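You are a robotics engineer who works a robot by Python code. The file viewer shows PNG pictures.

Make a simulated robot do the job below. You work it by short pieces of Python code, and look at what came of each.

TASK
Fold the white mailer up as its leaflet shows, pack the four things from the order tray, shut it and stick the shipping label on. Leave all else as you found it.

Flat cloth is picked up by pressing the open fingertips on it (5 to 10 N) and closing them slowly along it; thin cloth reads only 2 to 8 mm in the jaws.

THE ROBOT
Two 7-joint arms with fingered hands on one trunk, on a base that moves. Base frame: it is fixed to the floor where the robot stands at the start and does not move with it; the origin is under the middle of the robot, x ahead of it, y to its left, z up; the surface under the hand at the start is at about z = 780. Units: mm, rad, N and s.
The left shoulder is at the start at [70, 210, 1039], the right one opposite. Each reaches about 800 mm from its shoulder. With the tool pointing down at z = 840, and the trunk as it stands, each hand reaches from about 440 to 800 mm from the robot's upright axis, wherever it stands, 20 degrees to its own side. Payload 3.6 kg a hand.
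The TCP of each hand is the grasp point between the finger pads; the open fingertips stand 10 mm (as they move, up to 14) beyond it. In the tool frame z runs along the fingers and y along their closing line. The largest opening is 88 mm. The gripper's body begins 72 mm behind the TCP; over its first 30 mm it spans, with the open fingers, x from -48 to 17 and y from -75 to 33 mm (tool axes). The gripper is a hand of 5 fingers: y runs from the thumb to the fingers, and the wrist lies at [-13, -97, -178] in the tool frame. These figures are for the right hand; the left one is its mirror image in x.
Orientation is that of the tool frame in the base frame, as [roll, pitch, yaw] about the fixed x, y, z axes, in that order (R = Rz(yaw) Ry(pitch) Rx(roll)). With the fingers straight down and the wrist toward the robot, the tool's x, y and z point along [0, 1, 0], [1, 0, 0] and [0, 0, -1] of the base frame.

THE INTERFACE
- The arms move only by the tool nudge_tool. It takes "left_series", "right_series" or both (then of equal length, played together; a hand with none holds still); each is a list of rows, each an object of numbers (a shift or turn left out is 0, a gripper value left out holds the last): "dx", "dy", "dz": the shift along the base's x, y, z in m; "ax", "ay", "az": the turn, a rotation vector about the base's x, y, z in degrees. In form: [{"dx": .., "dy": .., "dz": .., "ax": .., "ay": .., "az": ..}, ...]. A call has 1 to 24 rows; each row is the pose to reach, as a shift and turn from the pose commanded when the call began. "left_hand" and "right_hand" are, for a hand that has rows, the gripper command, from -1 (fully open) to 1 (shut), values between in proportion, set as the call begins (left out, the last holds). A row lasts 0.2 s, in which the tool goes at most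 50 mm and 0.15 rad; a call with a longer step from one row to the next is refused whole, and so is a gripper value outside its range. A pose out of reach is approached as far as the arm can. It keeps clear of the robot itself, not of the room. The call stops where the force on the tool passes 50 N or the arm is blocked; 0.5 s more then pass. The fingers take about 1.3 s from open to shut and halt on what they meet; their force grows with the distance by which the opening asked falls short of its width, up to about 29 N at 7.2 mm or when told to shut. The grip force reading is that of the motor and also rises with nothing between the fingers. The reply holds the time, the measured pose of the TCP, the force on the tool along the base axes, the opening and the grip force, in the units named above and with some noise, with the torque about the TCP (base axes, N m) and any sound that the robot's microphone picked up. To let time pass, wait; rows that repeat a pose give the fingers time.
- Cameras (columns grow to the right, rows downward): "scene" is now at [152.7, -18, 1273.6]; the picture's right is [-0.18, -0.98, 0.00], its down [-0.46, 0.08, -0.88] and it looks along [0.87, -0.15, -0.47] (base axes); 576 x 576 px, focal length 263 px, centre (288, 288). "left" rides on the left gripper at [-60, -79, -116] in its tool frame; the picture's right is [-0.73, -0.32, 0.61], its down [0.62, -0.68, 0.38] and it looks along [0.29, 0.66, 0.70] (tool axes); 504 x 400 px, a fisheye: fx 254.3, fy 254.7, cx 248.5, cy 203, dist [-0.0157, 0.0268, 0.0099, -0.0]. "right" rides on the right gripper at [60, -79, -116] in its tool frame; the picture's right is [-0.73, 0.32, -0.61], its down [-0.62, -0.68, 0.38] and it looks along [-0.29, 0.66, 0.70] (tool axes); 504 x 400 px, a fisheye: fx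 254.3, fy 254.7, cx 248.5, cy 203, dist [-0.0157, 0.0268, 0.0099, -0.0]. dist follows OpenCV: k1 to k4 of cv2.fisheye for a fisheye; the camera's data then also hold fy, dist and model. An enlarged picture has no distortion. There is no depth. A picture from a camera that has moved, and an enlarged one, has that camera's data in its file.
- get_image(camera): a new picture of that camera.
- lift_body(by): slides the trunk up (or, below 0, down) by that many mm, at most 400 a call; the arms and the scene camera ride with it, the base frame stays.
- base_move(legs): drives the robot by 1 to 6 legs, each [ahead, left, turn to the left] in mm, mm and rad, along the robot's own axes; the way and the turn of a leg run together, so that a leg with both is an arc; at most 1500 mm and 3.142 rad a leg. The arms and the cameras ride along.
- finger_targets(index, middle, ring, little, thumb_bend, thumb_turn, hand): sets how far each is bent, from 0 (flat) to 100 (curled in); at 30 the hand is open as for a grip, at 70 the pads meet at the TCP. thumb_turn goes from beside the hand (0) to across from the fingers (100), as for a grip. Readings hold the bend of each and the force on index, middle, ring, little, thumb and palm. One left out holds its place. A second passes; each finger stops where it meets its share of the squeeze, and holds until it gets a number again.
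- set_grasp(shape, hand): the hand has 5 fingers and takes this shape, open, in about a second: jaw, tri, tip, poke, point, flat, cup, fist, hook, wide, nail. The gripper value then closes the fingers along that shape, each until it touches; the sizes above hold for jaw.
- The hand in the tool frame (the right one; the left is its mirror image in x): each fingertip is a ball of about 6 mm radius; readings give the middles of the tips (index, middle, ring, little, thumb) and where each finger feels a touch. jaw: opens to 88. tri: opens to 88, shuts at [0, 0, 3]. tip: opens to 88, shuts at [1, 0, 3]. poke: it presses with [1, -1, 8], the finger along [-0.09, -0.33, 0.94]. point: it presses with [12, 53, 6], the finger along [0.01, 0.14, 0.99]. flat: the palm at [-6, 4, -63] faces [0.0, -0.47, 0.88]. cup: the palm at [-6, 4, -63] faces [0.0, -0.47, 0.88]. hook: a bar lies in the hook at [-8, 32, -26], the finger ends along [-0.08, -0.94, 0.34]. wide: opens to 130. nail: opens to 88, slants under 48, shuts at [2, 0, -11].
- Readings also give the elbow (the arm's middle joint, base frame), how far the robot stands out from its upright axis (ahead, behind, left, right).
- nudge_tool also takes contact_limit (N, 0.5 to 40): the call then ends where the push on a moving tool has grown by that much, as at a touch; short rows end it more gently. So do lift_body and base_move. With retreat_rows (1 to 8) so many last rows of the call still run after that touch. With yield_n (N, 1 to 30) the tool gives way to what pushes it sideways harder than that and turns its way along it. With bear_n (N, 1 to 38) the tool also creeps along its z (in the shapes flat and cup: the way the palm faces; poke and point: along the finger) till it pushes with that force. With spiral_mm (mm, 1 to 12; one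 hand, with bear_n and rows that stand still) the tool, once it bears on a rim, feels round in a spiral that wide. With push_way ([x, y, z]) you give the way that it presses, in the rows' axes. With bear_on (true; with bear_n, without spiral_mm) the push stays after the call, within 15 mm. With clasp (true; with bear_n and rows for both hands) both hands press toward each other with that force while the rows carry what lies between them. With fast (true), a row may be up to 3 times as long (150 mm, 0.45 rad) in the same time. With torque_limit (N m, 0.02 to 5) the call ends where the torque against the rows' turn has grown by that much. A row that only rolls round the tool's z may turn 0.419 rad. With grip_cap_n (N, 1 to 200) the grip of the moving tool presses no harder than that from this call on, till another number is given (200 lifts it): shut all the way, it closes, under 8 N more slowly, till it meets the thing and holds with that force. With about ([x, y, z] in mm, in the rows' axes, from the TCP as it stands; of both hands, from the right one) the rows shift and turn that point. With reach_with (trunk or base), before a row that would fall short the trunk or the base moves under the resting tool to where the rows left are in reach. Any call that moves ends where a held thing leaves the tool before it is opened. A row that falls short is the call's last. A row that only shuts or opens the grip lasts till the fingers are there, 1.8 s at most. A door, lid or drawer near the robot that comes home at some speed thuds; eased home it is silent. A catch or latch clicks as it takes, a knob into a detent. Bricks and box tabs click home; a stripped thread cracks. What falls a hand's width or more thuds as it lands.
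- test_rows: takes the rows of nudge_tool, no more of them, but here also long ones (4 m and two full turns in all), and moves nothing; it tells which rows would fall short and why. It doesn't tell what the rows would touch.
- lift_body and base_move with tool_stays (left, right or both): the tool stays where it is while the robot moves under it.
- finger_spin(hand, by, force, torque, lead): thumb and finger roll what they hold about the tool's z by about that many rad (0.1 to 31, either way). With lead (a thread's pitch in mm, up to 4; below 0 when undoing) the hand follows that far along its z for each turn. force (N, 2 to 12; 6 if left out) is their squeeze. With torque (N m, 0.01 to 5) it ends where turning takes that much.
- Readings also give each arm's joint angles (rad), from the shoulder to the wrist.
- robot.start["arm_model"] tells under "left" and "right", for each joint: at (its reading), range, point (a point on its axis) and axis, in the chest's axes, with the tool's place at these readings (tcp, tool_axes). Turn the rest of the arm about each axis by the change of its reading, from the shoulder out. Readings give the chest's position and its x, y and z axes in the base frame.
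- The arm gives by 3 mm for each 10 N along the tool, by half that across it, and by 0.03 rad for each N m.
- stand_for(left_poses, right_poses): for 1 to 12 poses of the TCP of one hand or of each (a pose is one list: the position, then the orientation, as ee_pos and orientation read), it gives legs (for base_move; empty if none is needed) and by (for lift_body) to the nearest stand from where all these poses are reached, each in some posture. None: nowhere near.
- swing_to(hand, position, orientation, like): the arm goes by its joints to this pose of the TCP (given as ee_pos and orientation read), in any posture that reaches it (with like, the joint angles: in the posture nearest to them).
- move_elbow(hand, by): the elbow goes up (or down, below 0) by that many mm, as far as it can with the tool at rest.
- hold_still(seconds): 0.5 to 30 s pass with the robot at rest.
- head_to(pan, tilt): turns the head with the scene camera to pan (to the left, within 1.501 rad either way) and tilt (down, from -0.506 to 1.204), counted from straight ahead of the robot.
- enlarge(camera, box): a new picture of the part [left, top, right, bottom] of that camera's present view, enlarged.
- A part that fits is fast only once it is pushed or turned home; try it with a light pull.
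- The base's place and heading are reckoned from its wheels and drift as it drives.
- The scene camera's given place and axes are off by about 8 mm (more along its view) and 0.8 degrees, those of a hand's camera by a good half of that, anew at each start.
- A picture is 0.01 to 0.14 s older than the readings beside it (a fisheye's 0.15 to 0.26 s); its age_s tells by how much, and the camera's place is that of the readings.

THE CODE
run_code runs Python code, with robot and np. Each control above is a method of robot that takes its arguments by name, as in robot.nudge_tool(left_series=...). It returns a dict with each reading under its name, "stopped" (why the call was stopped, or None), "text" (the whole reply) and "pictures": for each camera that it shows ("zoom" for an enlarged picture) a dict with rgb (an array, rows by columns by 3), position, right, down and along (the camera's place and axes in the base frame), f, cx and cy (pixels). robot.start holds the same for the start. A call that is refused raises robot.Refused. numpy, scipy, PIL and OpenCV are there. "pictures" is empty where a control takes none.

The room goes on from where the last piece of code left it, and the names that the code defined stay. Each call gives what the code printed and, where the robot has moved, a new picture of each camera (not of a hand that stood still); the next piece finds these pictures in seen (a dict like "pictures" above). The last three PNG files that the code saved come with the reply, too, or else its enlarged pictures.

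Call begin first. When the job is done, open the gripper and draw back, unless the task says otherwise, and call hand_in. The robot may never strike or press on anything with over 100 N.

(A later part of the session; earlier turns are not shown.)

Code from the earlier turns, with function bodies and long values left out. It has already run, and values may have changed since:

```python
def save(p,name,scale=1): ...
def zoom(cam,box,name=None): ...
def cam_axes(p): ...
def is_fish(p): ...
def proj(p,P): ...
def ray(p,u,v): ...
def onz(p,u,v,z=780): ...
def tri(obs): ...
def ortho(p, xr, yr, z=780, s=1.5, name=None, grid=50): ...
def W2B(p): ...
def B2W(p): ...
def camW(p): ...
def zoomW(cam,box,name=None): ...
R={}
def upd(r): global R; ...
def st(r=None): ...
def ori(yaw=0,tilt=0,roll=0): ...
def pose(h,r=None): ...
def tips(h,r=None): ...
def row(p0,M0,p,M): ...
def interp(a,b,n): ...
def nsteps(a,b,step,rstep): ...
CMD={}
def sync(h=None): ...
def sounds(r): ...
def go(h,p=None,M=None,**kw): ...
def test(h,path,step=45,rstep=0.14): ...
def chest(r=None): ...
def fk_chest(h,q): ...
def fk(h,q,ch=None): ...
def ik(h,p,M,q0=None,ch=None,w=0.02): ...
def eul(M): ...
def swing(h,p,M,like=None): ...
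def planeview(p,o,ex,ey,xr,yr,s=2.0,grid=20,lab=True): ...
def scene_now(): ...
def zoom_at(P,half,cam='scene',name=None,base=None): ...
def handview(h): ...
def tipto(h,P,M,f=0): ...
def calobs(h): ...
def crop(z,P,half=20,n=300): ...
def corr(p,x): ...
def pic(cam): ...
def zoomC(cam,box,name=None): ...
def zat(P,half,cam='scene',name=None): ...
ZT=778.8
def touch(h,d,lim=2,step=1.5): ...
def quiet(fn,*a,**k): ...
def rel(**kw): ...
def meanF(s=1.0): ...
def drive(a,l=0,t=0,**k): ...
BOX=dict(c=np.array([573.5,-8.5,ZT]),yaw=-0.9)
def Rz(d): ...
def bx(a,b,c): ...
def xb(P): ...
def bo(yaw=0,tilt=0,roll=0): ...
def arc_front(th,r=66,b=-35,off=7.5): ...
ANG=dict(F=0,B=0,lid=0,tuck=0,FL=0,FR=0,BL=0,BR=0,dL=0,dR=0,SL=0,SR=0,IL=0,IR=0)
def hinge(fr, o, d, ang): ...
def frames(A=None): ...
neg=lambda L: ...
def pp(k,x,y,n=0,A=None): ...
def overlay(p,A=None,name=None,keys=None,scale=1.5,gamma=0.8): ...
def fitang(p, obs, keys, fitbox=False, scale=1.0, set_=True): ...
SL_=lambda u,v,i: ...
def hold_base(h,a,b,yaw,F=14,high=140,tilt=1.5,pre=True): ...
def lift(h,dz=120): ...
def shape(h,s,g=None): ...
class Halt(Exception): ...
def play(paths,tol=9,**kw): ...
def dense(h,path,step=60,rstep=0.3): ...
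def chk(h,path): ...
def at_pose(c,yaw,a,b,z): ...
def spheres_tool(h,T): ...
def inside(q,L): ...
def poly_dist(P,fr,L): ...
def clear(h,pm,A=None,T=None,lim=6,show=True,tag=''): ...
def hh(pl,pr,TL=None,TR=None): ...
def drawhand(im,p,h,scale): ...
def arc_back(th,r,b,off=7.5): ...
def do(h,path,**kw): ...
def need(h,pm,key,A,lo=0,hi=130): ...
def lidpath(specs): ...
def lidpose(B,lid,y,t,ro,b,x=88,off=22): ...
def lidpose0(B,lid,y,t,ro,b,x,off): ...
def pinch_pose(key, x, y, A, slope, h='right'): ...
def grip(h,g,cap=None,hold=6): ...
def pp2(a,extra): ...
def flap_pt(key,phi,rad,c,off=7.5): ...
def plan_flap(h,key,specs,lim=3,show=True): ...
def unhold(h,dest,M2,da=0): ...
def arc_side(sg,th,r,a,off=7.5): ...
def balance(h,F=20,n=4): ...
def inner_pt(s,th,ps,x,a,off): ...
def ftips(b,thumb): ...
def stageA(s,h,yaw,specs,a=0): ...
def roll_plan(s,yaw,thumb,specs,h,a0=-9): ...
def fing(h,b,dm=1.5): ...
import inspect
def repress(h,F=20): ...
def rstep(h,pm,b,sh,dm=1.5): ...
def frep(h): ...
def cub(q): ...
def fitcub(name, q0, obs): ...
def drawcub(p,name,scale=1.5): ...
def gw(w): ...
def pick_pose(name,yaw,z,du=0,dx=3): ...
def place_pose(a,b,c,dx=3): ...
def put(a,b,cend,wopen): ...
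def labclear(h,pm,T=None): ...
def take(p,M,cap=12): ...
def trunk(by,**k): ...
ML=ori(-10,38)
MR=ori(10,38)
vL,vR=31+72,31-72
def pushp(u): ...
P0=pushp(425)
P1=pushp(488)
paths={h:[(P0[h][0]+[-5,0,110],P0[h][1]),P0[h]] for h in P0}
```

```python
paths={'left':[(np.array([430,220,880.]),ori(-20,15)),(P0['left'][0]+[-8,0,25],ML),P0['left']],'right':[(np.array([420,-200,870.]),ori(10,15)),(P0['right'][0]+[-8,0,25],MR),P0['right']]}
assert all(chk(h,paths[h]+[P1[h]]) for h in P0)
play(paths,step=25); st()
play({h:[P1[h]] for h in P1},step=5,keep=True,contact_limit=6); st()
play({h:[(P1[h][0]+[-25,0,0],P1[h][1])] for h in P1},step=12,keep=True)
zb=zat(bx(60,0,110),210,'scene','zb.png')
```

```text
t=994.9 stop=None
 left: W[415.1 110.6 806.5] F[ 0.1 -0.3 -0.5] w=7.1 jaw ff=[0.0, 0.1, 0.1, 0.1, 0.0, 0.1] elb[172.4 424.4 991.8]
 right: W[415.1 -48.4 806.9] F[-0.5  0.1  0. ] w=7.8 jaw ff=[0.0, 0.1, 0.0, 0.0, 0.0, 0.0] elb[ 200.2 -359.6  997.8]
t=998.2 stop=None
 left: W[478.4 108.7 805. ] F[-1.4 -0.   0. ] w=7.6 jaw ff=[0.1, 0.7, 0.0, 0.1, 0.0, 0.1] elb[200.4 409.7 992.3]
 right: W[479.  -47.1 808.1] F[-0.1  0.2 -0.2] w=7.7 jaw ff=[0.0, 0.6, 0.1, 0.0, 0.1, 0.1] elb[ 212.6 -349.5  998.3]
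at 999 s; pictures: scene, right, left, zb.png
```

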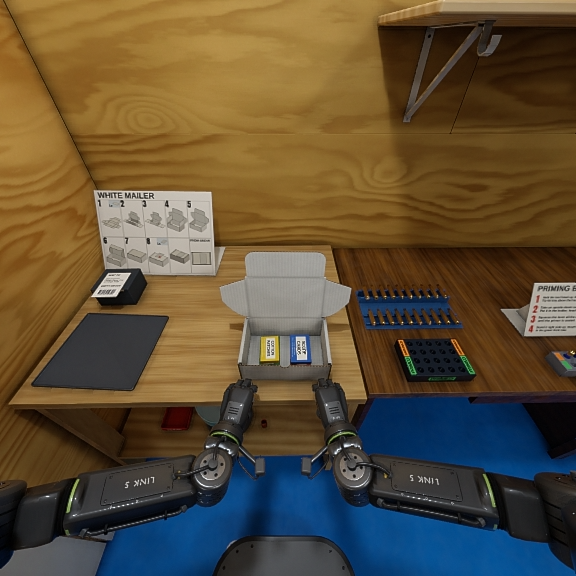

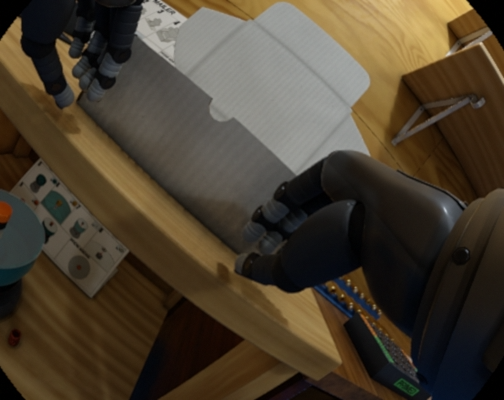

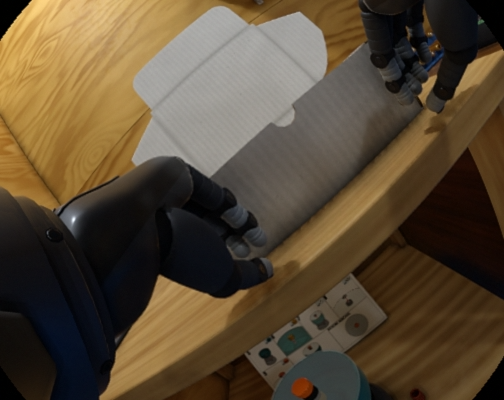

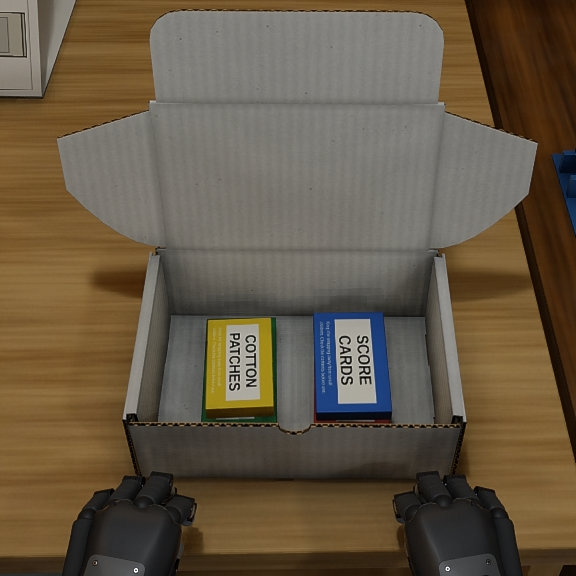

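```python
BOX['c']=BOX['c']+[42,0,0]; BOX['yaw']=0.
fitang(zb,[('lid',141.5,103,150,101),('lid',141.5,-103,445,103),('F',78,-110.5,125,423),('F',78,110.5,463,424),('F',0,110.5,453,477),('dL',70,-110,57,138),('dL',70,-63,67,190),('dR',70,110,537,143),('dR',70,63,528,194),('F',67,0,294,432),('tuck',72,0,297,11)],['F','lid','dL','dR','tuck'],fitbox=True)
overlay(zb,ANG,'ov.png',scale=1.5)
for k in ['lid','tuck','dL','dR']:
    O,ex,ey,n=frames()[k]; print(k,xb(O).round(1),ex.round(2),ey.round(2),n.round(2))
```

```text
{'F': 87.8, 'lid': -2.6, 'dL': 1.5, 'dR': 4.1, 'tuck': 0.7} {'c': array([576.5,  30.7, 778.8]), 'yaw': np.float64(0.2018269226350446)} res [-0.8 -0.1  0.4 -0.6  3.6  0.4 -1.1  0.2 -3.7  0.7 -1.   0.2 -1.4 -0.8  1.4  0.   0.9 -0.4  1.4  0.1  0.4  0. ]
lid [76.8 -0.  79.4] [0.1 0.  1. ] [-0.  1.  0.] [-1.  -0.   0.1]
tuck [ 90.6  -0.  220.2] [0.1 0.  1. ] [-0.  1.  0.] [-1.  -0.   0.1]
dL [ 76.8 102.   79.4] [-0.  1.  0.] [-0.1 -0.  -1. ] [-1.  -0.   0.1]
dR [  76.8 -102.    79.4] [-0.1 -1.   0. ] [0.1 0.  1. ] [-1.   0.1  0.1]
at 999 s; pictures: ov.png
```

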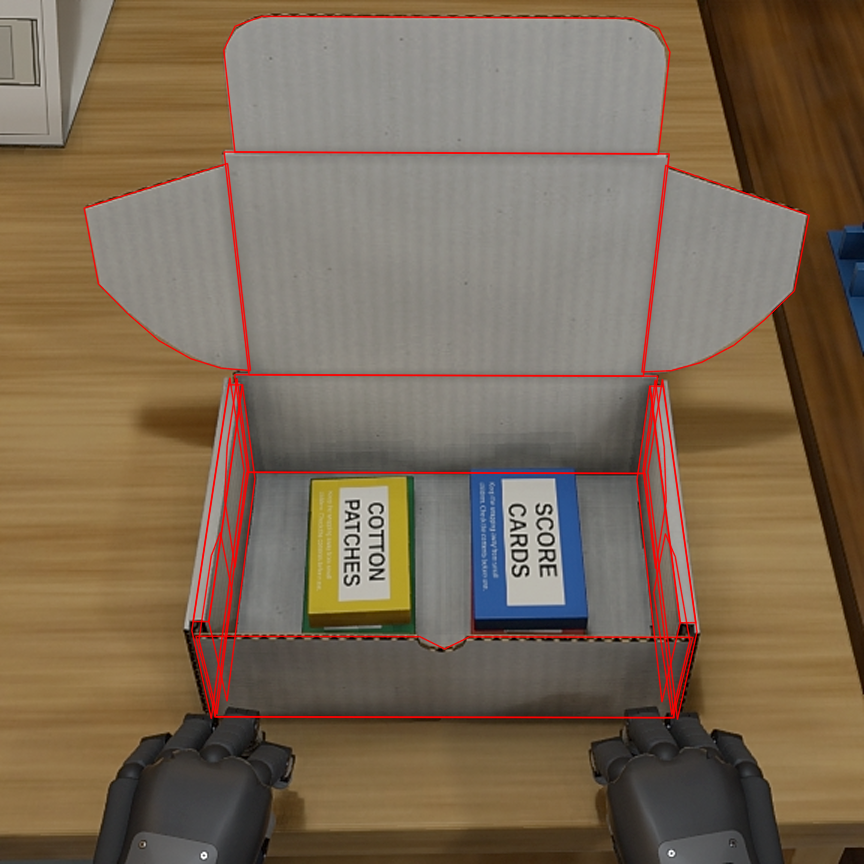

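```python
TO={'left':[[-5,49,2],[9,50,3],[23,50,0],[36,48,-16],[0,-50,1]],'right':[[5,49,2],[-9,50,3],[-23,50,0],[-36,48,-16],[0,-50,1]]}
def tipT(h,P,M,f=0,T=None): return (np.asarray(P,float)-M@np.array((T or TO[h])[f],float),M)
def dust_path(s,phis,x=52,y=75,off=7.5,A=None,yaw=20,roll=60):
    h,sg=('left',1) if s=='L' else ('right',-1); k='d'+s; M=bo(-sg*yaw,0,-sg*roll)
    return [tipT(h,pp(k,x,-sg*y,-off,{**(A or {}),k:ph}),M) for ph in phis]
phis=[0,15,30,45,60,75,90,102]
pdl=dust_path('L',phis); hold_R=pinch_pose('tuck',48,45,None,0)
for ph,pm in zip(phis,pdl): clear('left',pm,{'dL':ph},T=TO['left'],lim=8,tag=(ph,hh(pm,hold_R,TL=TO['left'])))
clear('right',hold_R,lim=8)
pre_l=[(np.array([470,250,880.]),ori(-20,5)),(np.array([600,310,950.]),bo(-20,0,-60)),dust_path('L',[0],x=100,off=22)[0],dust_path('L',[0],off=22)[0]]
pre_r=[(np.array([470,-160,890.]),ori(15,5)),(np.array([560,-90,1080.]),ori(10,0)),(hold_R[0]+[0,0,60],hold_R[1])]
print(chk('left',pre_l+pdl),chk('right',pre_r+[hold_R]))
```

```text
(0, (140, 'index', 'index')) left dL/index:0 dL/middle:4 dL/indexP:7
(15, (141, 'index', 'index')) left dL/index:0 dL/middle:6
(30, (140, 'index', 'index')) left dL/index:0 dL/middle:6
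(45, (138, 'index', 'thumb')) left dL/index:-0 dL/middle:7
(60, (133, 'index', 'thumb')) left dL/index:0 dL/middle:7
(75, (128, 'index', 'thumb')) left dL/index:0 dL/middle:6
(90, (122, 'index', 'thumb')) left dL/index:0 dL/middle:5
(102, (116, 'index', 'thumb')) left dL/index:-0 dL/middle:4
 right tuck/thumb:2 tuck/middle:2 tuck/ring:2 tuck/index:3 tuck/little:5
True True
at 999 s; pictures: scene
```

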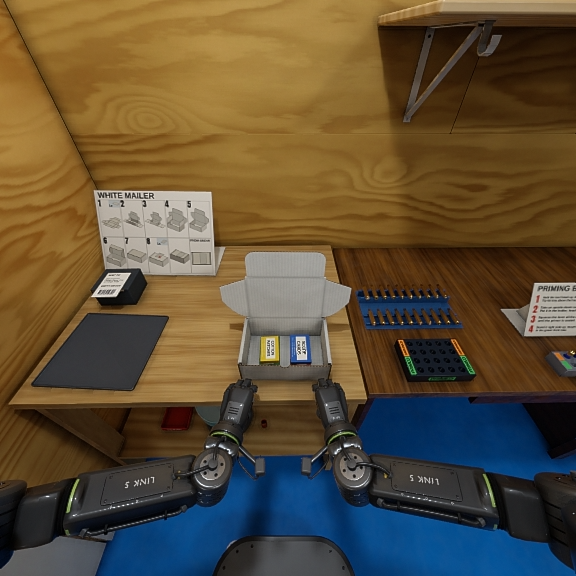

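```python
play({'left':[(CMD['left'][0]+[-15,20,15],CMD['left'][1])],'right':[(CMD['right'][0]+[-15,-20,15],CMD['right'][1])]},keep=True)
do('right',pre_r,step=30,grip={'right':gw(45)})
do('left',pre_l[:3],step=30,grip={'left':-1}); st()
zb=zat(bx(70,60,200),190,'scene','zb.png'); overlay(zb,ANG,'ov.png',scale=1.5)
```

```text
t=1009.7 stop=None
 left: W[636.4 254.7 930.4] F[-0.1 -0.2 -0.3] w=81.4 jaw ff=[0.0, 0.1, 0.0, 0.1, 0.1, 0.0] elb[ 319.1  400.1 1098.9]
 right: W[ 672.4   78.1 1106.3] F[ 0.  -0.1  1.1] w=44.2 jaw ff=[0.0, 0.0, 0.1, 0.0, 0.1, 0.0] elb[ 388.8 -155.6 1280.2]
at 1010 s; pictures: scene, right, left, zb.png, ov.png
```

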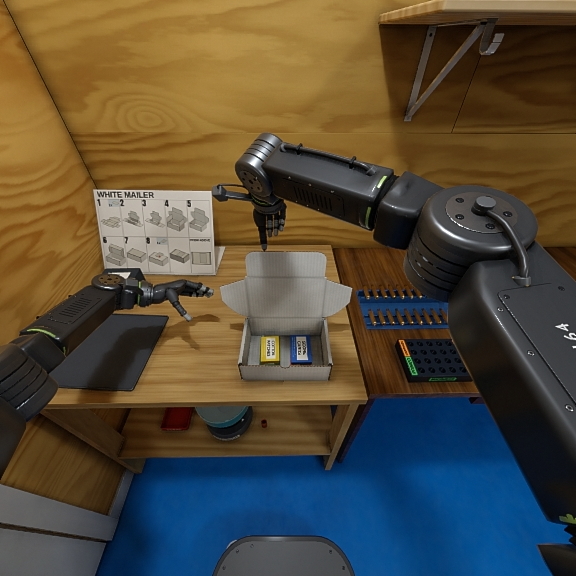

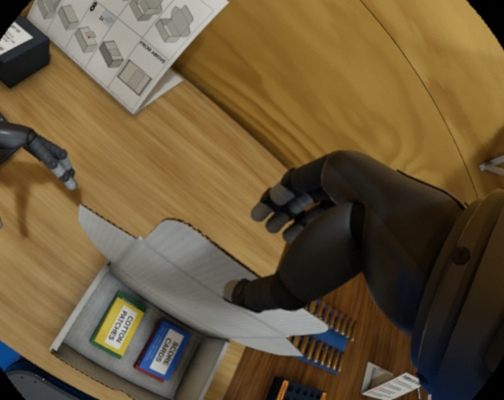

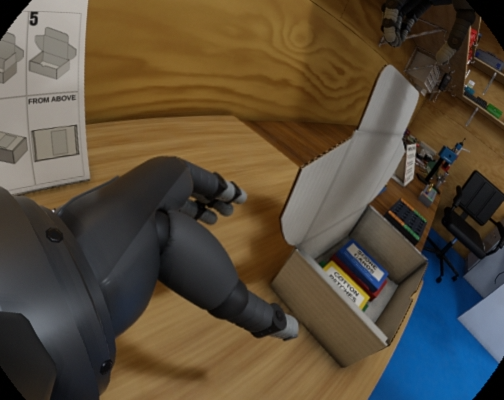

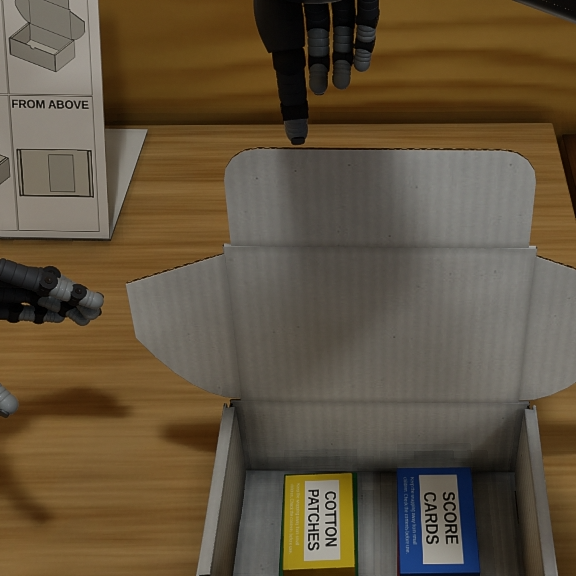

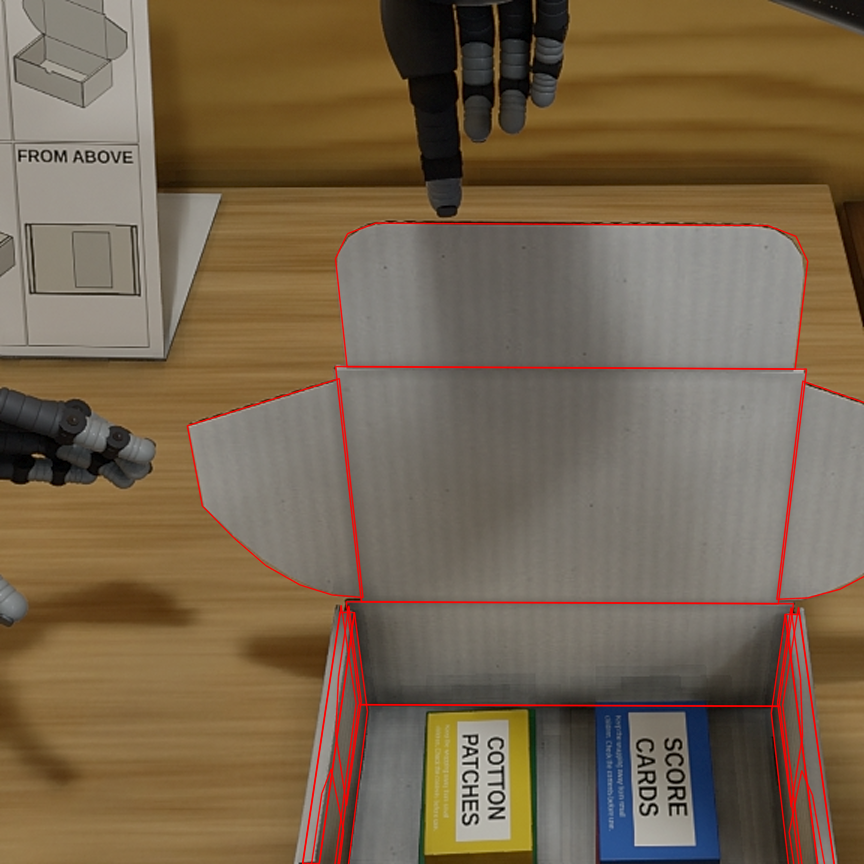

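```python
zl=zat(bx(50,60,170),170,'left','zl.png'); overlay(zl,ANG,'ov.png',scale=1.5)
play({'right':[hold_R]},step=8,keep=True,contact_limit=3); st()
if not R['stopped']:
    grip('right',1,cap=22,hold=8); frep('right'); print(meanF(0.5))
```

```text
t=1016.6 stop=None
 left: W[636.5 254.6 930. ] F[ 0.6 -0.6  0.4] w=81.4 jaw ff=[0.1, 0.0, 0.0, 0.0, 0.1, 0.0] elb[ 319.7  403.1 1098.4]
 right: W[ 672.    74.5 1046. ] F[0.5 0.9 0.1] w=44.2 jaw ff=[0.0, 0.0, 0.1, 0.0, 0.0, 0.0] elb[ 396.3 -159.8 1251. ]
grip right 0.0 21.4 [13.8, 3.1, 3.0, 2.6, 22.3, 0.0]
[ 0.3 -0.3  0.4] [13.8, 3.1, 3.0, 2.6, 22.3, 0.0] [69.0, 71.0, 71.0, 71.0, 70.0, 100.0] [[98.2, 46.9, 262.6], [98.9, 33.6, 265.1], [97.4, 19.4, 266.7], [88.1, 41.7, 264.4]] [[4.5, -0.1, 3.2], [-8.6, -1.5, 2.0], [-23.3, -2.7, -0.3], [-35.8, -1.6, -10.8], [-0.1, -4.2, 3.3]]
{'left': array([-0.2, -0. , -0.1]), 'right': array([-0.2, -0.7,  0. ])}
at 1021 s; pictures: scene, right, zl.png, ov.png
```

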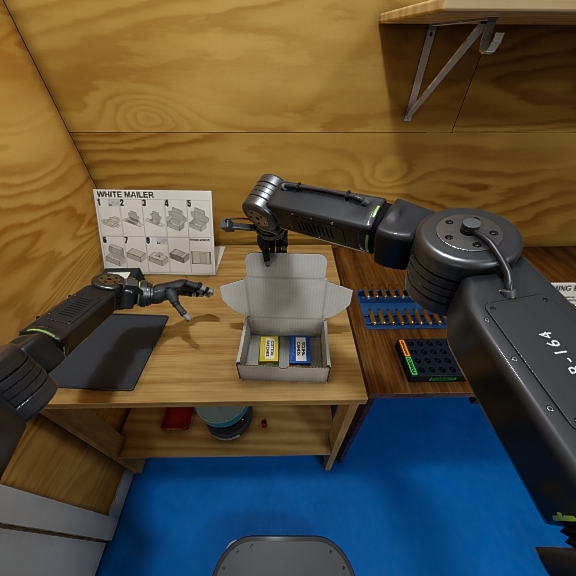

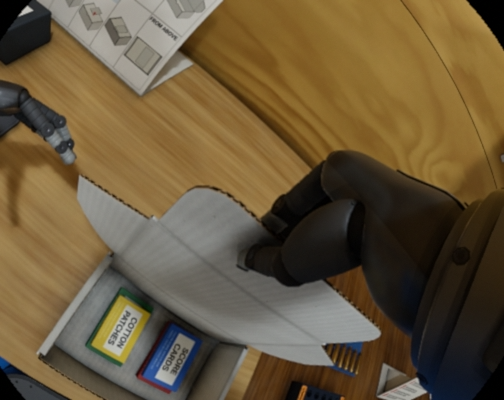

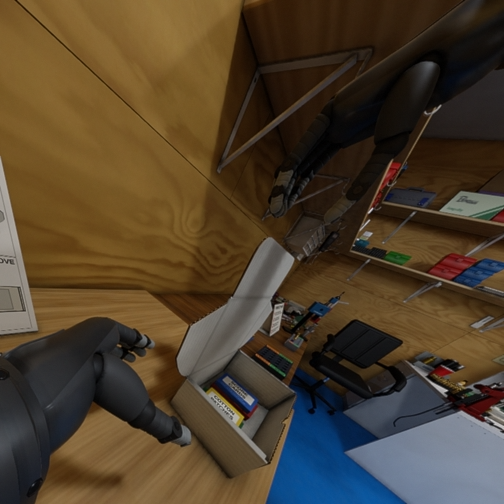

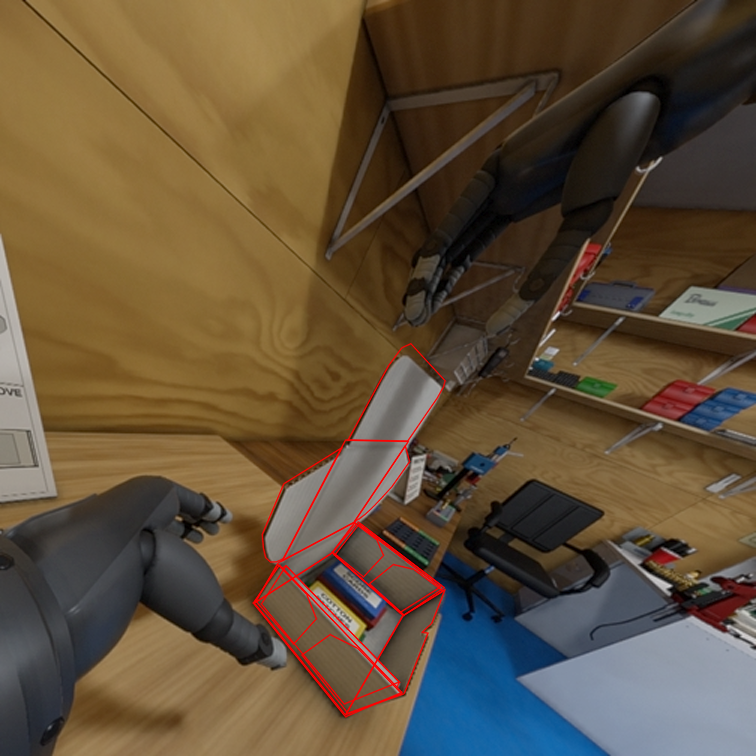

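```python
zb=zat(bx(30,0,120),210,'scene','zb.png')
```

```text
at 1023 s; pictures: zb.png
```

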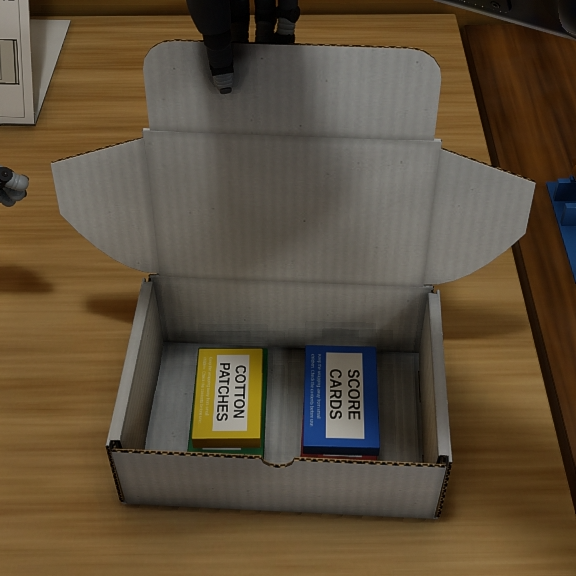

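```python
fitang(zb,[('lid',141.5,103,144,129),('lid',141.5,-103,442,139),('F',78,-110.5,110,450),('F',78,110.5,448,464),('F',0,110.5,436,516),('F',0,-110.5,125,503),('dL',70,-110,51,162),('dL',70,-63,61,213),('dR',70,110,535,182),('dR',70,63,526,232),('F',67,0,279,466)],['F','lid','dL','dR'],fitbox=True)
pdl=dust_path('L',phis)
do('left',[dust_path('L',[0],x=100,off=22)[0],dust_path('L',[0],off=20)[0]],step=12,contact_limit=3)
assert not R['stopped']
do('left',pdl[:4],step=4,keep=True,contact_limit=5); st(); frep('left'); frep('right')
zb=zat(bx(30,0,120),210,'scene','zb.png'); overlay(zb,dict(ANG,dL=45),'ov.png',scale=1.5)
```

```text
{'F': 87.2, 'lid': -1.6, 'dL': 1.1, 'dR': 3.1} {'c': array([574.2,  34.4, 778.8]), 'yaw': np.float64(-2.4220803536798914)} res [-0.9 -0.5  0.3 -0.1  2.1  0.2 -1.   0.6 -1.7  0.7  1.7 -0.  -0.9 -0.  -1.3 -0.7  1.4 -0.1  0.2 -0.1  0.1 -0.4]
t=1031.7 stop=None
 left: W[586.8 198.7 930.7] F[ 2.   1.4 -0.6] w=78.7 jaw ff=[2.8, 0.1, 0.0, 0.0, 0.0, 0.0] elb[ 280.5  440.1 1089.7]
 right: W[ 670.4   74.4 1045.7] F[-2.2 -0.7  0.1] w=0.0 jaw ff=[10.8, 0.6, 3.7, 6.8, 24.1, 0.0] elb[ 394.9 -162.6 1253.4]
[ 2.   1.4 -0.6] [2.8, 0.1, 0.0, 0.0, 0.0, 0.0] [33.0, 30.0, 30.0, 30.0, 36.0, 97.0] [[49.0, 144.4, 155.3], [52.6, 149.8, 142.4], [56.1, 159.3, 131.7], [-42.3, 181.2, 151.5]] [[-7.7, 45.3, 5.0], None, None, None, None]
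[-2.2 -0.7  0.1] [10.8, 0.6, 3.7, 6.8, 24.1, 0.0] [70.0, 71.0, 71.0, 71.0, 70.0, 100.0] [[95.4, 49.7, 263.4], [98.9, 34.6, 263.4], [98.7, 20.9, 266.7], [87.0, 42.4, 264.4]] [[5.7, -1.4, 2.3], [-10.3, -0.7, 2.6], [-22.1, -1.0, -0.4], [-36.7, -0.1, -10.0], [-0.3, -4.3, 3.2]]
at 1032 s; pictures: scene, left, zb.png, ov.png
```

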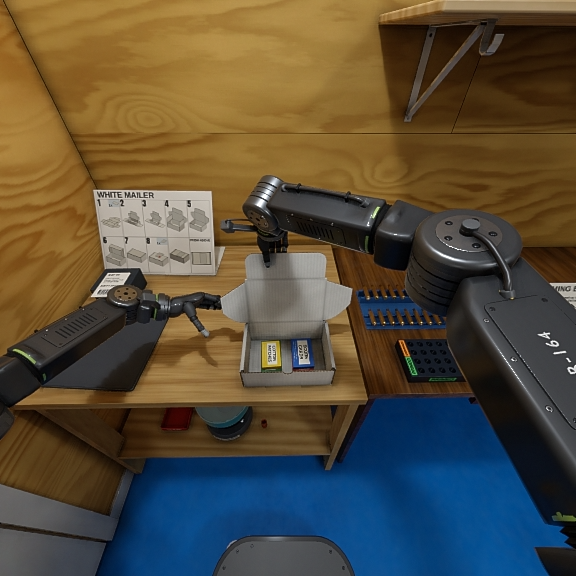

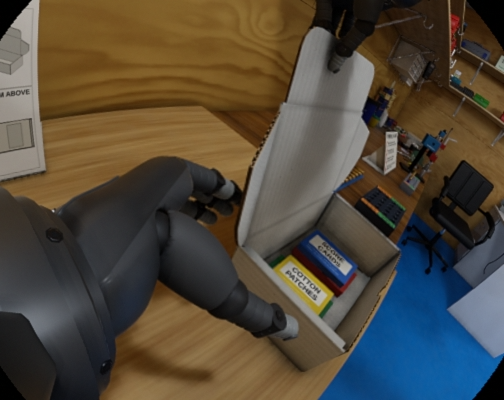

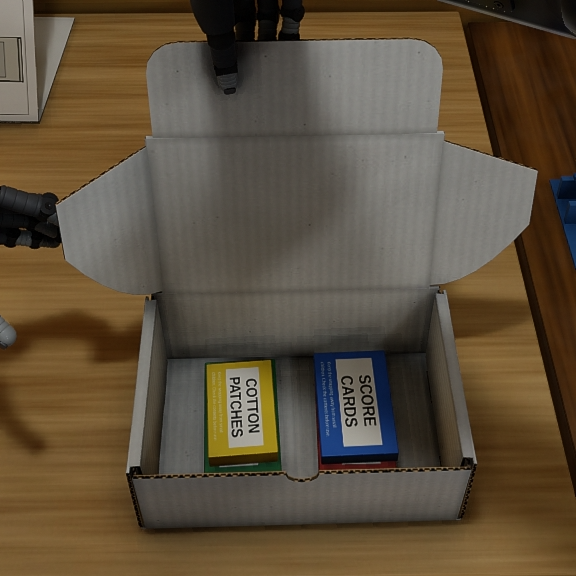

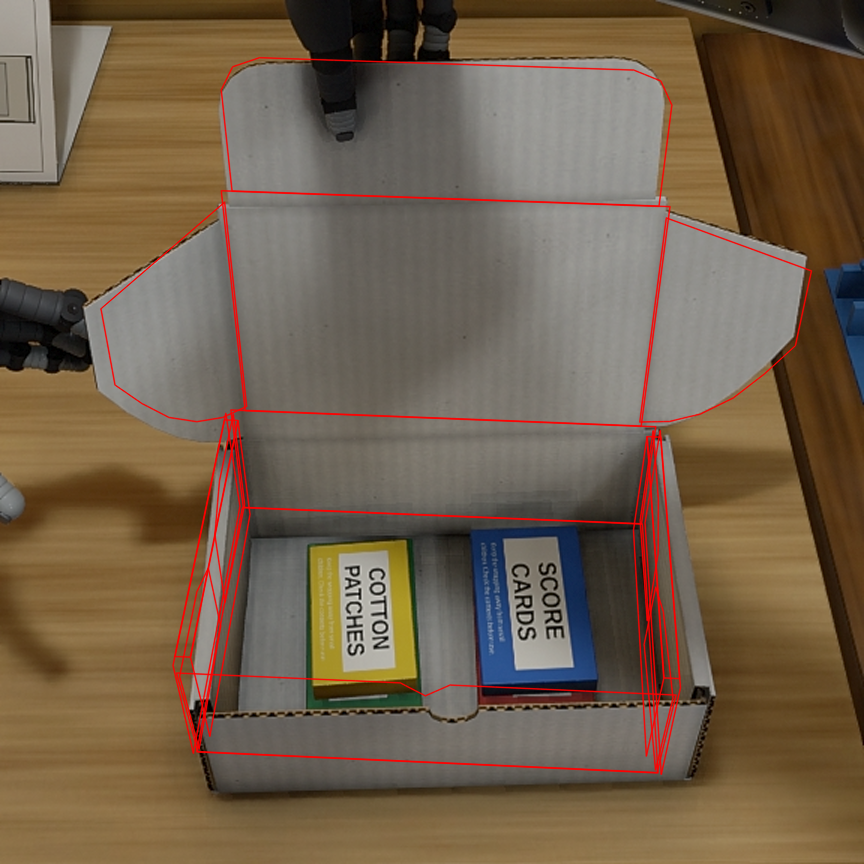

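```python
do('left',[pdl[2],pdl[1],dust_path('L',[0],off=12)[0],dust_path('L',[0],x=100,off=22)[0]],step=8,keep=True)
grip('right',gw(50),cap=200,hold=6)
sync('right'); p,M=pose('right'); do('right',[(p+[3,0,60],M)],step=12)
do('right',[(np.array([570,-20,1080.]),ori(40,0))],step=25); st()
zb=zat(bx(20,0,120),215,'scene','zb.png')
```

```text
grip right 48.1 0.0 [0.1, 0.0, 0.0, 0.1, 0.0, 0.0]
t=1044.1 stop=None
 left: W[642.8 251.9 926.3] F[ 0.2  0.3 -0.3] w=80.6 jaw ff=[0.0, 0.0, 0.1, 0.1, 0.0, 0.0] elb[ 347.6  357.5 1106.6]
 right: W[ 569.   -20.4 1080.2] F[-0.2  0.5  0.1] w=48.1 jaw ff=[0.0, 0.1, 0.1, 0.0, 0.1, 0.0] elb[ 345.4 -339.5 1261.1]
at 1044 s; pictures: scene, right, left, zb.png
```

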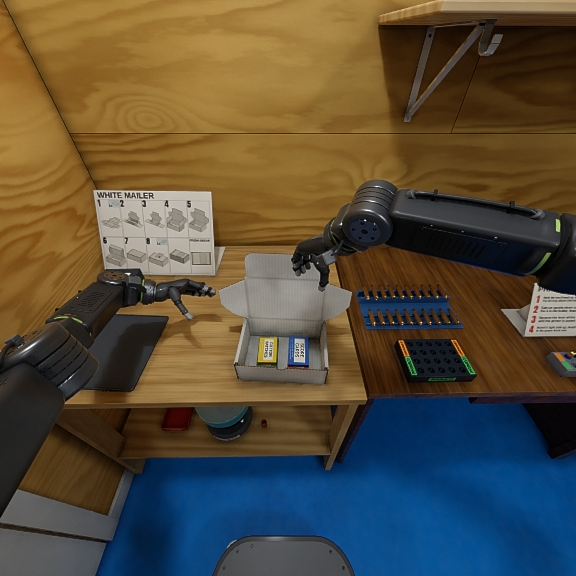

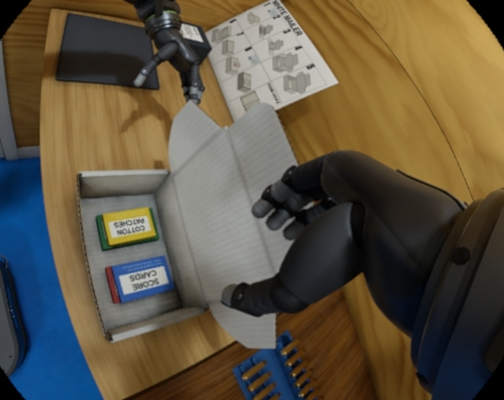

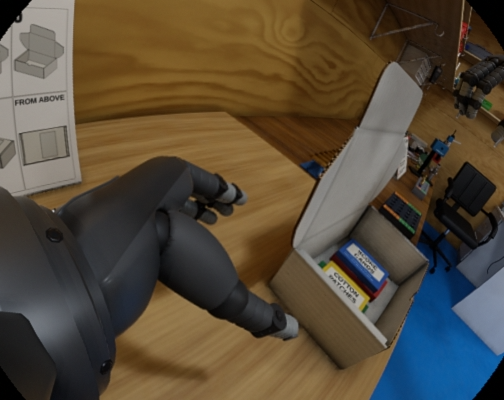

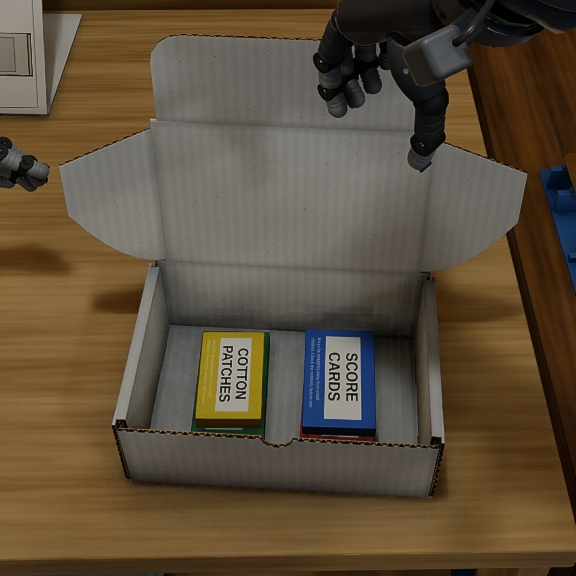

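```python
fitang(zb,[('lid',141.5,103,151,119),('F',78,-110.5,116,428),('F',78,110.5,442,445),('F',0,110.5,430,497),('F',0,-110.5,130,480),('dL',70,-110,59,166),('dL',70,-63,68,215),('dR',70,110,527,174),('dR',70,63,518,222),('F',67,0,279,446)],['F','lid','dL','dR'],fitbox=True)
for nm,c,pts in [('yellow',30,[(203,332),(264,333),(259,419),(196,417)]),('green',17,[(269,333),(265,438),(192,432)]),('blue',29,[(305,329),(373,332),(375,422),(302,419)])]:
    print(nm,[xb(onz(zb,u,v,ZT+c)).round(0).tolist()[:2] for u,v in pts])
grip('right',gw(78),hold=6); print(R['right_fingertips'])
hp=(bx(-22,43,14),bo(90,0))
phis=[0,15,30,45,60,75,90,102]
pdl=dust_path('L',phis,x=53,y=58)
clear('right',hp,{'lid':15,'dL':100},lim=10)
for ph,pm in zip(phis,pdl): clear('left',pm,{'dL':ph},T=TO['left'],lim=8,tag=(ph,hh(pm,hp,TL=TO['left'])))
print(chk('right',[(bx(-22,43,150),hp[1]),hp]))
```

```text
{'F': 88.0, 'lid': -2.8, 'dL': 16.6, 'dR': 4.1} {'c': array([571.7,  36.3, 778.8]), 'yaw': np.float64(-2.9906947193657745)} res [-0.7 -0.6  2.   0.6 -1.9  0.5 -1.8 -0.1  2.1  0.6 -0.6 -0.  -0.5  0.1  1.3 -0.4  0.6  0.2 -0.5 -0.7]
yellow [[45.0, 71.0], [47.0, 21.0], [-32.0, 18.0], [-33.0, 66.0]]
green [[57.0, 18.0], [-40.0, 13.0], [-39.0, 69.0]]
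blue [[54.0, -12.0], [54.0, -69.0], [-29.0, -70.0], [-30.0, -14.0]]
grip right 76.8 0.1 [0.0, 0.0, 0.0, 0.1, 0.1, 0.0]
[[5.5, 44.7, 1.9], [-8.5, 43.7, 3.7], [-22.7, 44.9, 0.7], [-36.1, 43.7, -13.4], [-0.8, -45.8, 1.8]]
 right base/middle:1 base/thumb:2 base/index:3 table/middle:4 base/ring:4 table/thumb:5 IL/middleP:5 IL/middle:5 table/index:6 lid/wrist:7 table/ring:7 IL/indexP:8 IL/index:8 tuck/wrist:8 IL/ringP:9 IL/ring:9 FL/middleP:9 FL/middle:9
(0, (114, 'thumb', 'middleP')) left dL/index:-0 dL/middle:4 dL/indexP:8
(15, (107, 'index', 'littleP')) left dL/index:-0 dL/middle:6
(30, (98, 'index', 'littleP')) left dL/index:0 dL/middle:6
(45, (88, 'middle', 'littleP')) left dL/index:-0 dL/middle:7
(60, (77, 'middle', 'littleP')) left dL/index:0 dL/middle:7
(75, (65, 'middle', 'littleP')) left dL/index:0 dL/middle:6
(90, (54, 'middle', 'littleP')) left dL/index:0 dL/middle:5
(102, (47, 'middle', 'littleP')) left dL/index:0 dL/middle:4
True
at 1049 s; pictures: scene, right
```

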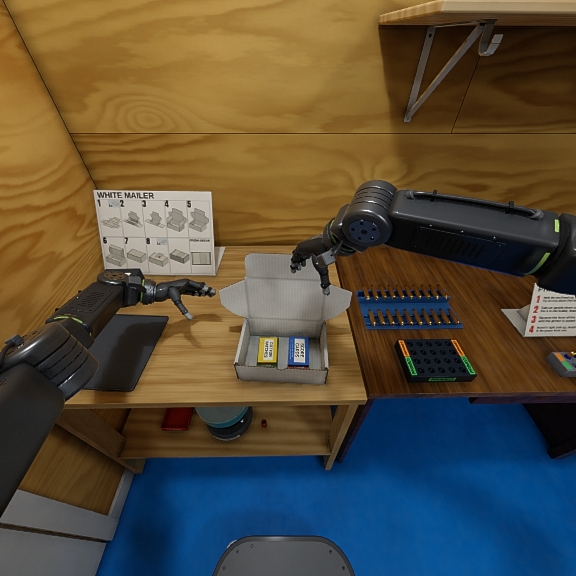

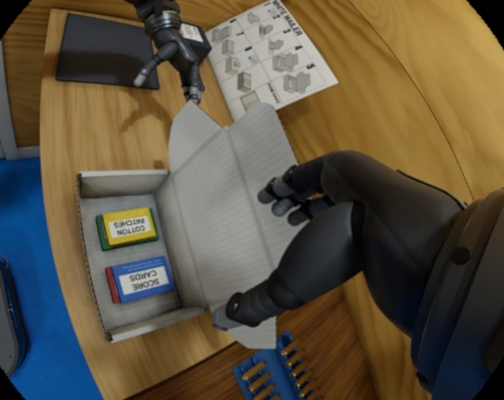

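```python
do('right',[(bx(-30,20,220),bo(70,0)),(bx(-22,44,140),bo(90,1.5))],step=30,grip={'right':gw(73)})
play({'right':[(bx(-22,44,45),bo(90,1.5))]},step=20,keep=True)
zb=zat(bx(0,30,30),120,'scene','zb.png'); print(xb(tips('right')).round(0))
```

```text
[[-27.  86.  42.]
 [-13.  86.  42.]
 [  0.  87.  45.]
 [ 12.  85.  58.]
 [-22.  -0.  40.]]
at 1055 s; pictures: scene, right, zb.png
```

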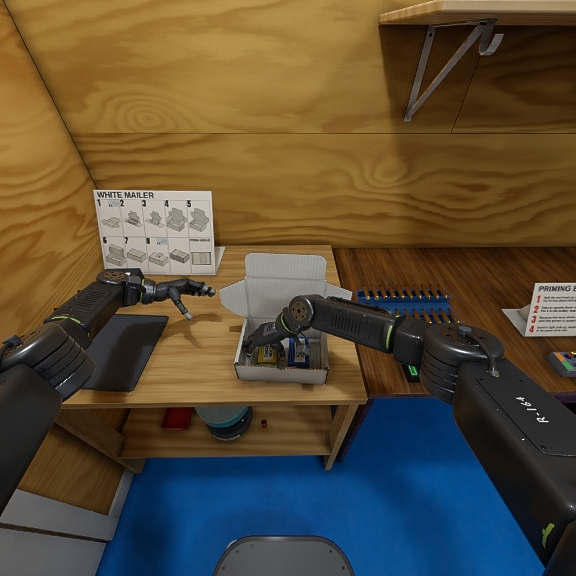

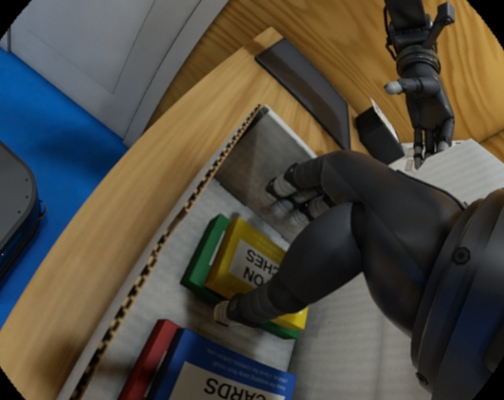

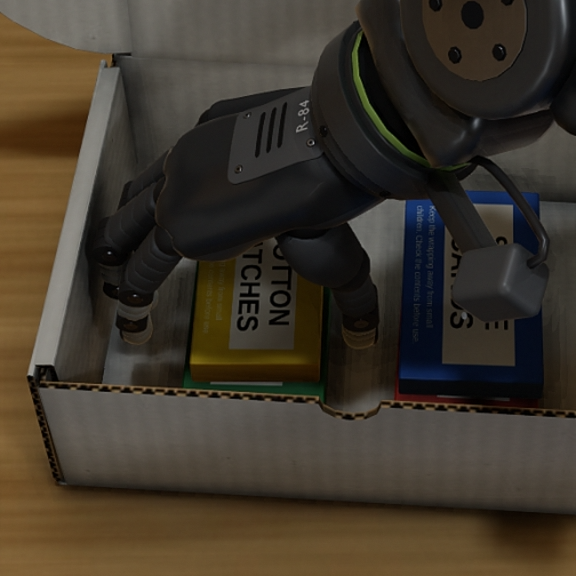

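```python
play({'right':[(bx(-22,44,19),bo(90,1.5))]},step=6,keep=True,contact_limit=3)
quiet(touch,'right',[0,0,-12],3); repress('right',22); frep('right')
pdl=dust_path('L',[16,28,40,55],x=53,y=58)
do('left',[dust_path('L',[16],x=100,y=58,off=22)[0],dust_path('L',[16],x=53,y=58,off=18)[0]],step=12,contact_limit=3)
assert not R['stopped']
repress('right',22)
do('left',pdl,step=4,keep=True,contact_limit=5); st(); frep('left'); frep('right')
zb=zat(bx(30,30,120),190,'scene','zb.png'); overlay(zb,dict(ANG,dL=55),'ov.png',scale=1.5)
```

```text
repress right 22.92
[-0.9  0.6 23.3] [0.1, 6.7, 0.1, 0.1, 15.9, 0.0] [38.0, 41.0, 37.0, 38.0, 38.0, 98.0] [[-27.0, 85.8, 9.9], [-13.4, 84.7, 10.3], [-0.7, 88.4, 13.0], [-23.2, 1.1, 9.7]] [None, [-8.1, 39.3, 8.8], None, None, [2.5, -49.8, 7.2]]
t=1074.2 stop=None
 left: W[581.3 193.8 915.1] F[ 1.   1.6 -0.6] w=80.9 jaw ff=[2.3, 0.0, 0.1, 0.0, 0.1, 0.0] elb[ 278.2  438.9 1084.7]
 right: W[551.1  82.9 791.2] F[-1.4  1.5 22.8] w=68.8 jaw ff=[0.1, 6.9, 0.0, 0.1, 16.1, 0.0] elb[ 359.7 -205.6 1075.5]
[ 1.   1.6 -0.6] [2.3, 0.0, 0.1, 0.0, 0.1, 0.0] [30.0, 30.0, 30.0, 30.0, 36.0, 97.0] [[45.9, 137.2, 138.8], [48.3, 143.0, 126.8], [51.7, 152.5, 116.2], [-46.7, 174.1, 135.9]] [[-7.0, 47.7, 5.9], None, None, None, None]
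[-1.4  1.5 22.8] [0.1, 6.9, 0.0, 0.1, 16.1, 0.0] [38.0, 41.0, 37.0, 38.0, 38.0, 98.0] [[-26.9, 85.8, 9.8], [-13.3, 84.8, 10.2], [-0.6, 88.5, 12.9], [-23.1, 1.1, 9.6]] [None, [-7.7, 39.2, 8.8], None, None, [3.4, -50.3, 7.2]]
at 1074 s; pictures: scene, right, left, zb.png, ov.png
```

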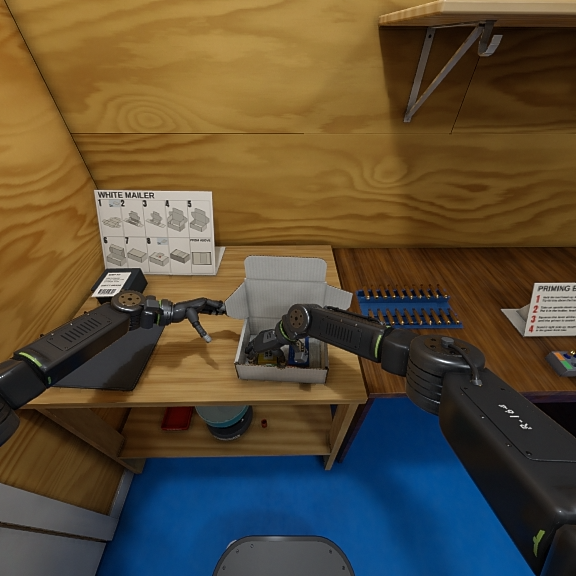

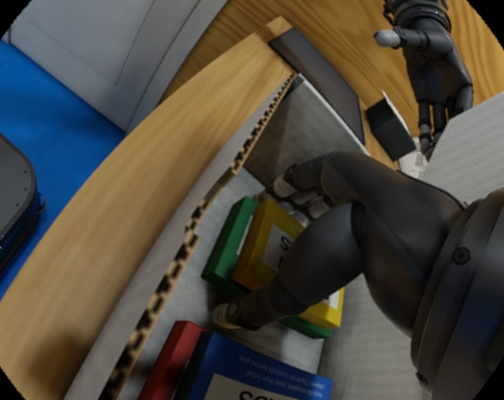

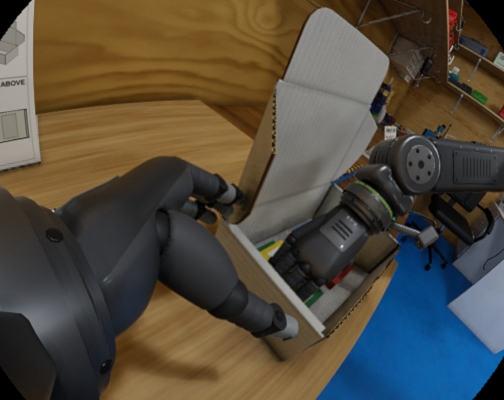

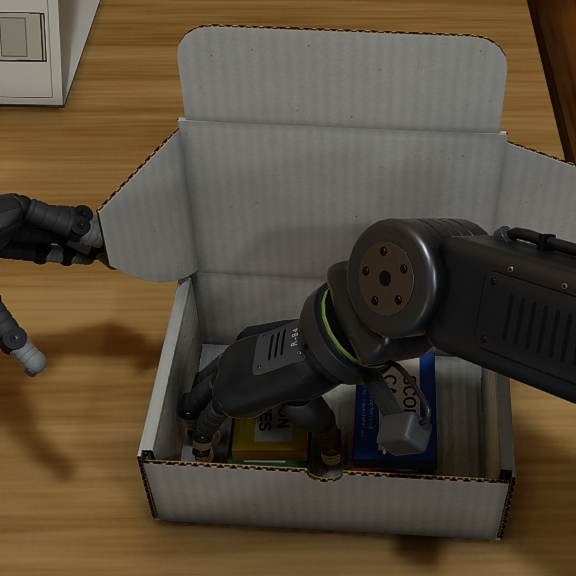

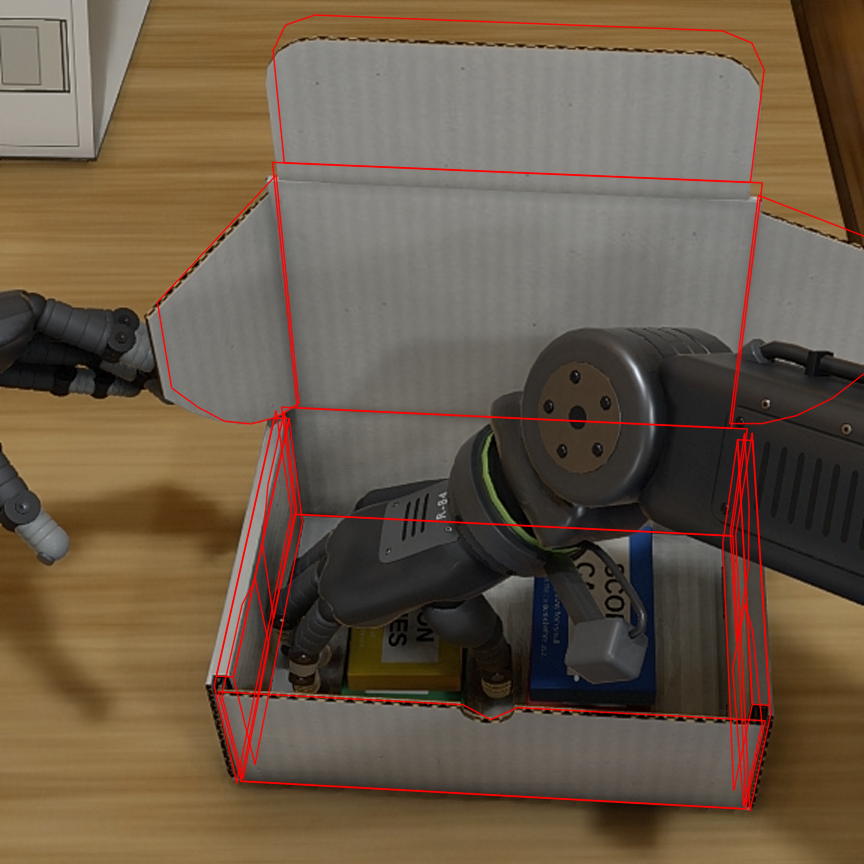

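```python
pdl2=dust_path('L',[70,82,94],x=53,y=58)
do('left',pdl2,step=4,keep=True,contact_limit=5); st(); frep('left')
zb=zat(bx(30,30,120),190,'scene','zb.png'); overlay(zb,dict(ANG,dL=94),'ov.png',scale=1.5)
do('left',dust_path('L',[80,65,50,40],x=53,y=58)+dust_path('L',[35],x=95,y=58,off=20),step=6,keep=True)
zb2=zat(bx(30,30,120),190,'scene','zb2.png')
```

```text
t=1079.2 stop=None
 left: W[564.3 162.6 916.1] F[0.8 2.4 0. ] w=81.1 jaw ff=[1.9, 0.0, 0.0, 0.0, 0.1, 0.0] elb[ 272.6  443.6 1079.5]
 right: W[551.   82.9 791.2] F[-1.   0.4 22.7] w=68.8 jaw ff=[0.1, 6.5, 0.0, 0.0, 15.9, 0.0] elb[ 359.7 -205.6 1075.5]
[0.8 2.4 0. ] [1.9, 0.0, 0.0, 0.0, 0.1, 0.0] [28.0, 30.0, 30.0, 30.0, 36.0, 97.0] [[32.5, 103.7, 141.2], [33.0, 110.9, 127.9], [36.5, 120.4, 117.2], [-61.9, 142.2, 136.9]] [[-10.1, 57.3, 3.9], None, None, None, None]
at 1085 s; pictures: scene, left, zb.png, ov.png, zb2.png
```

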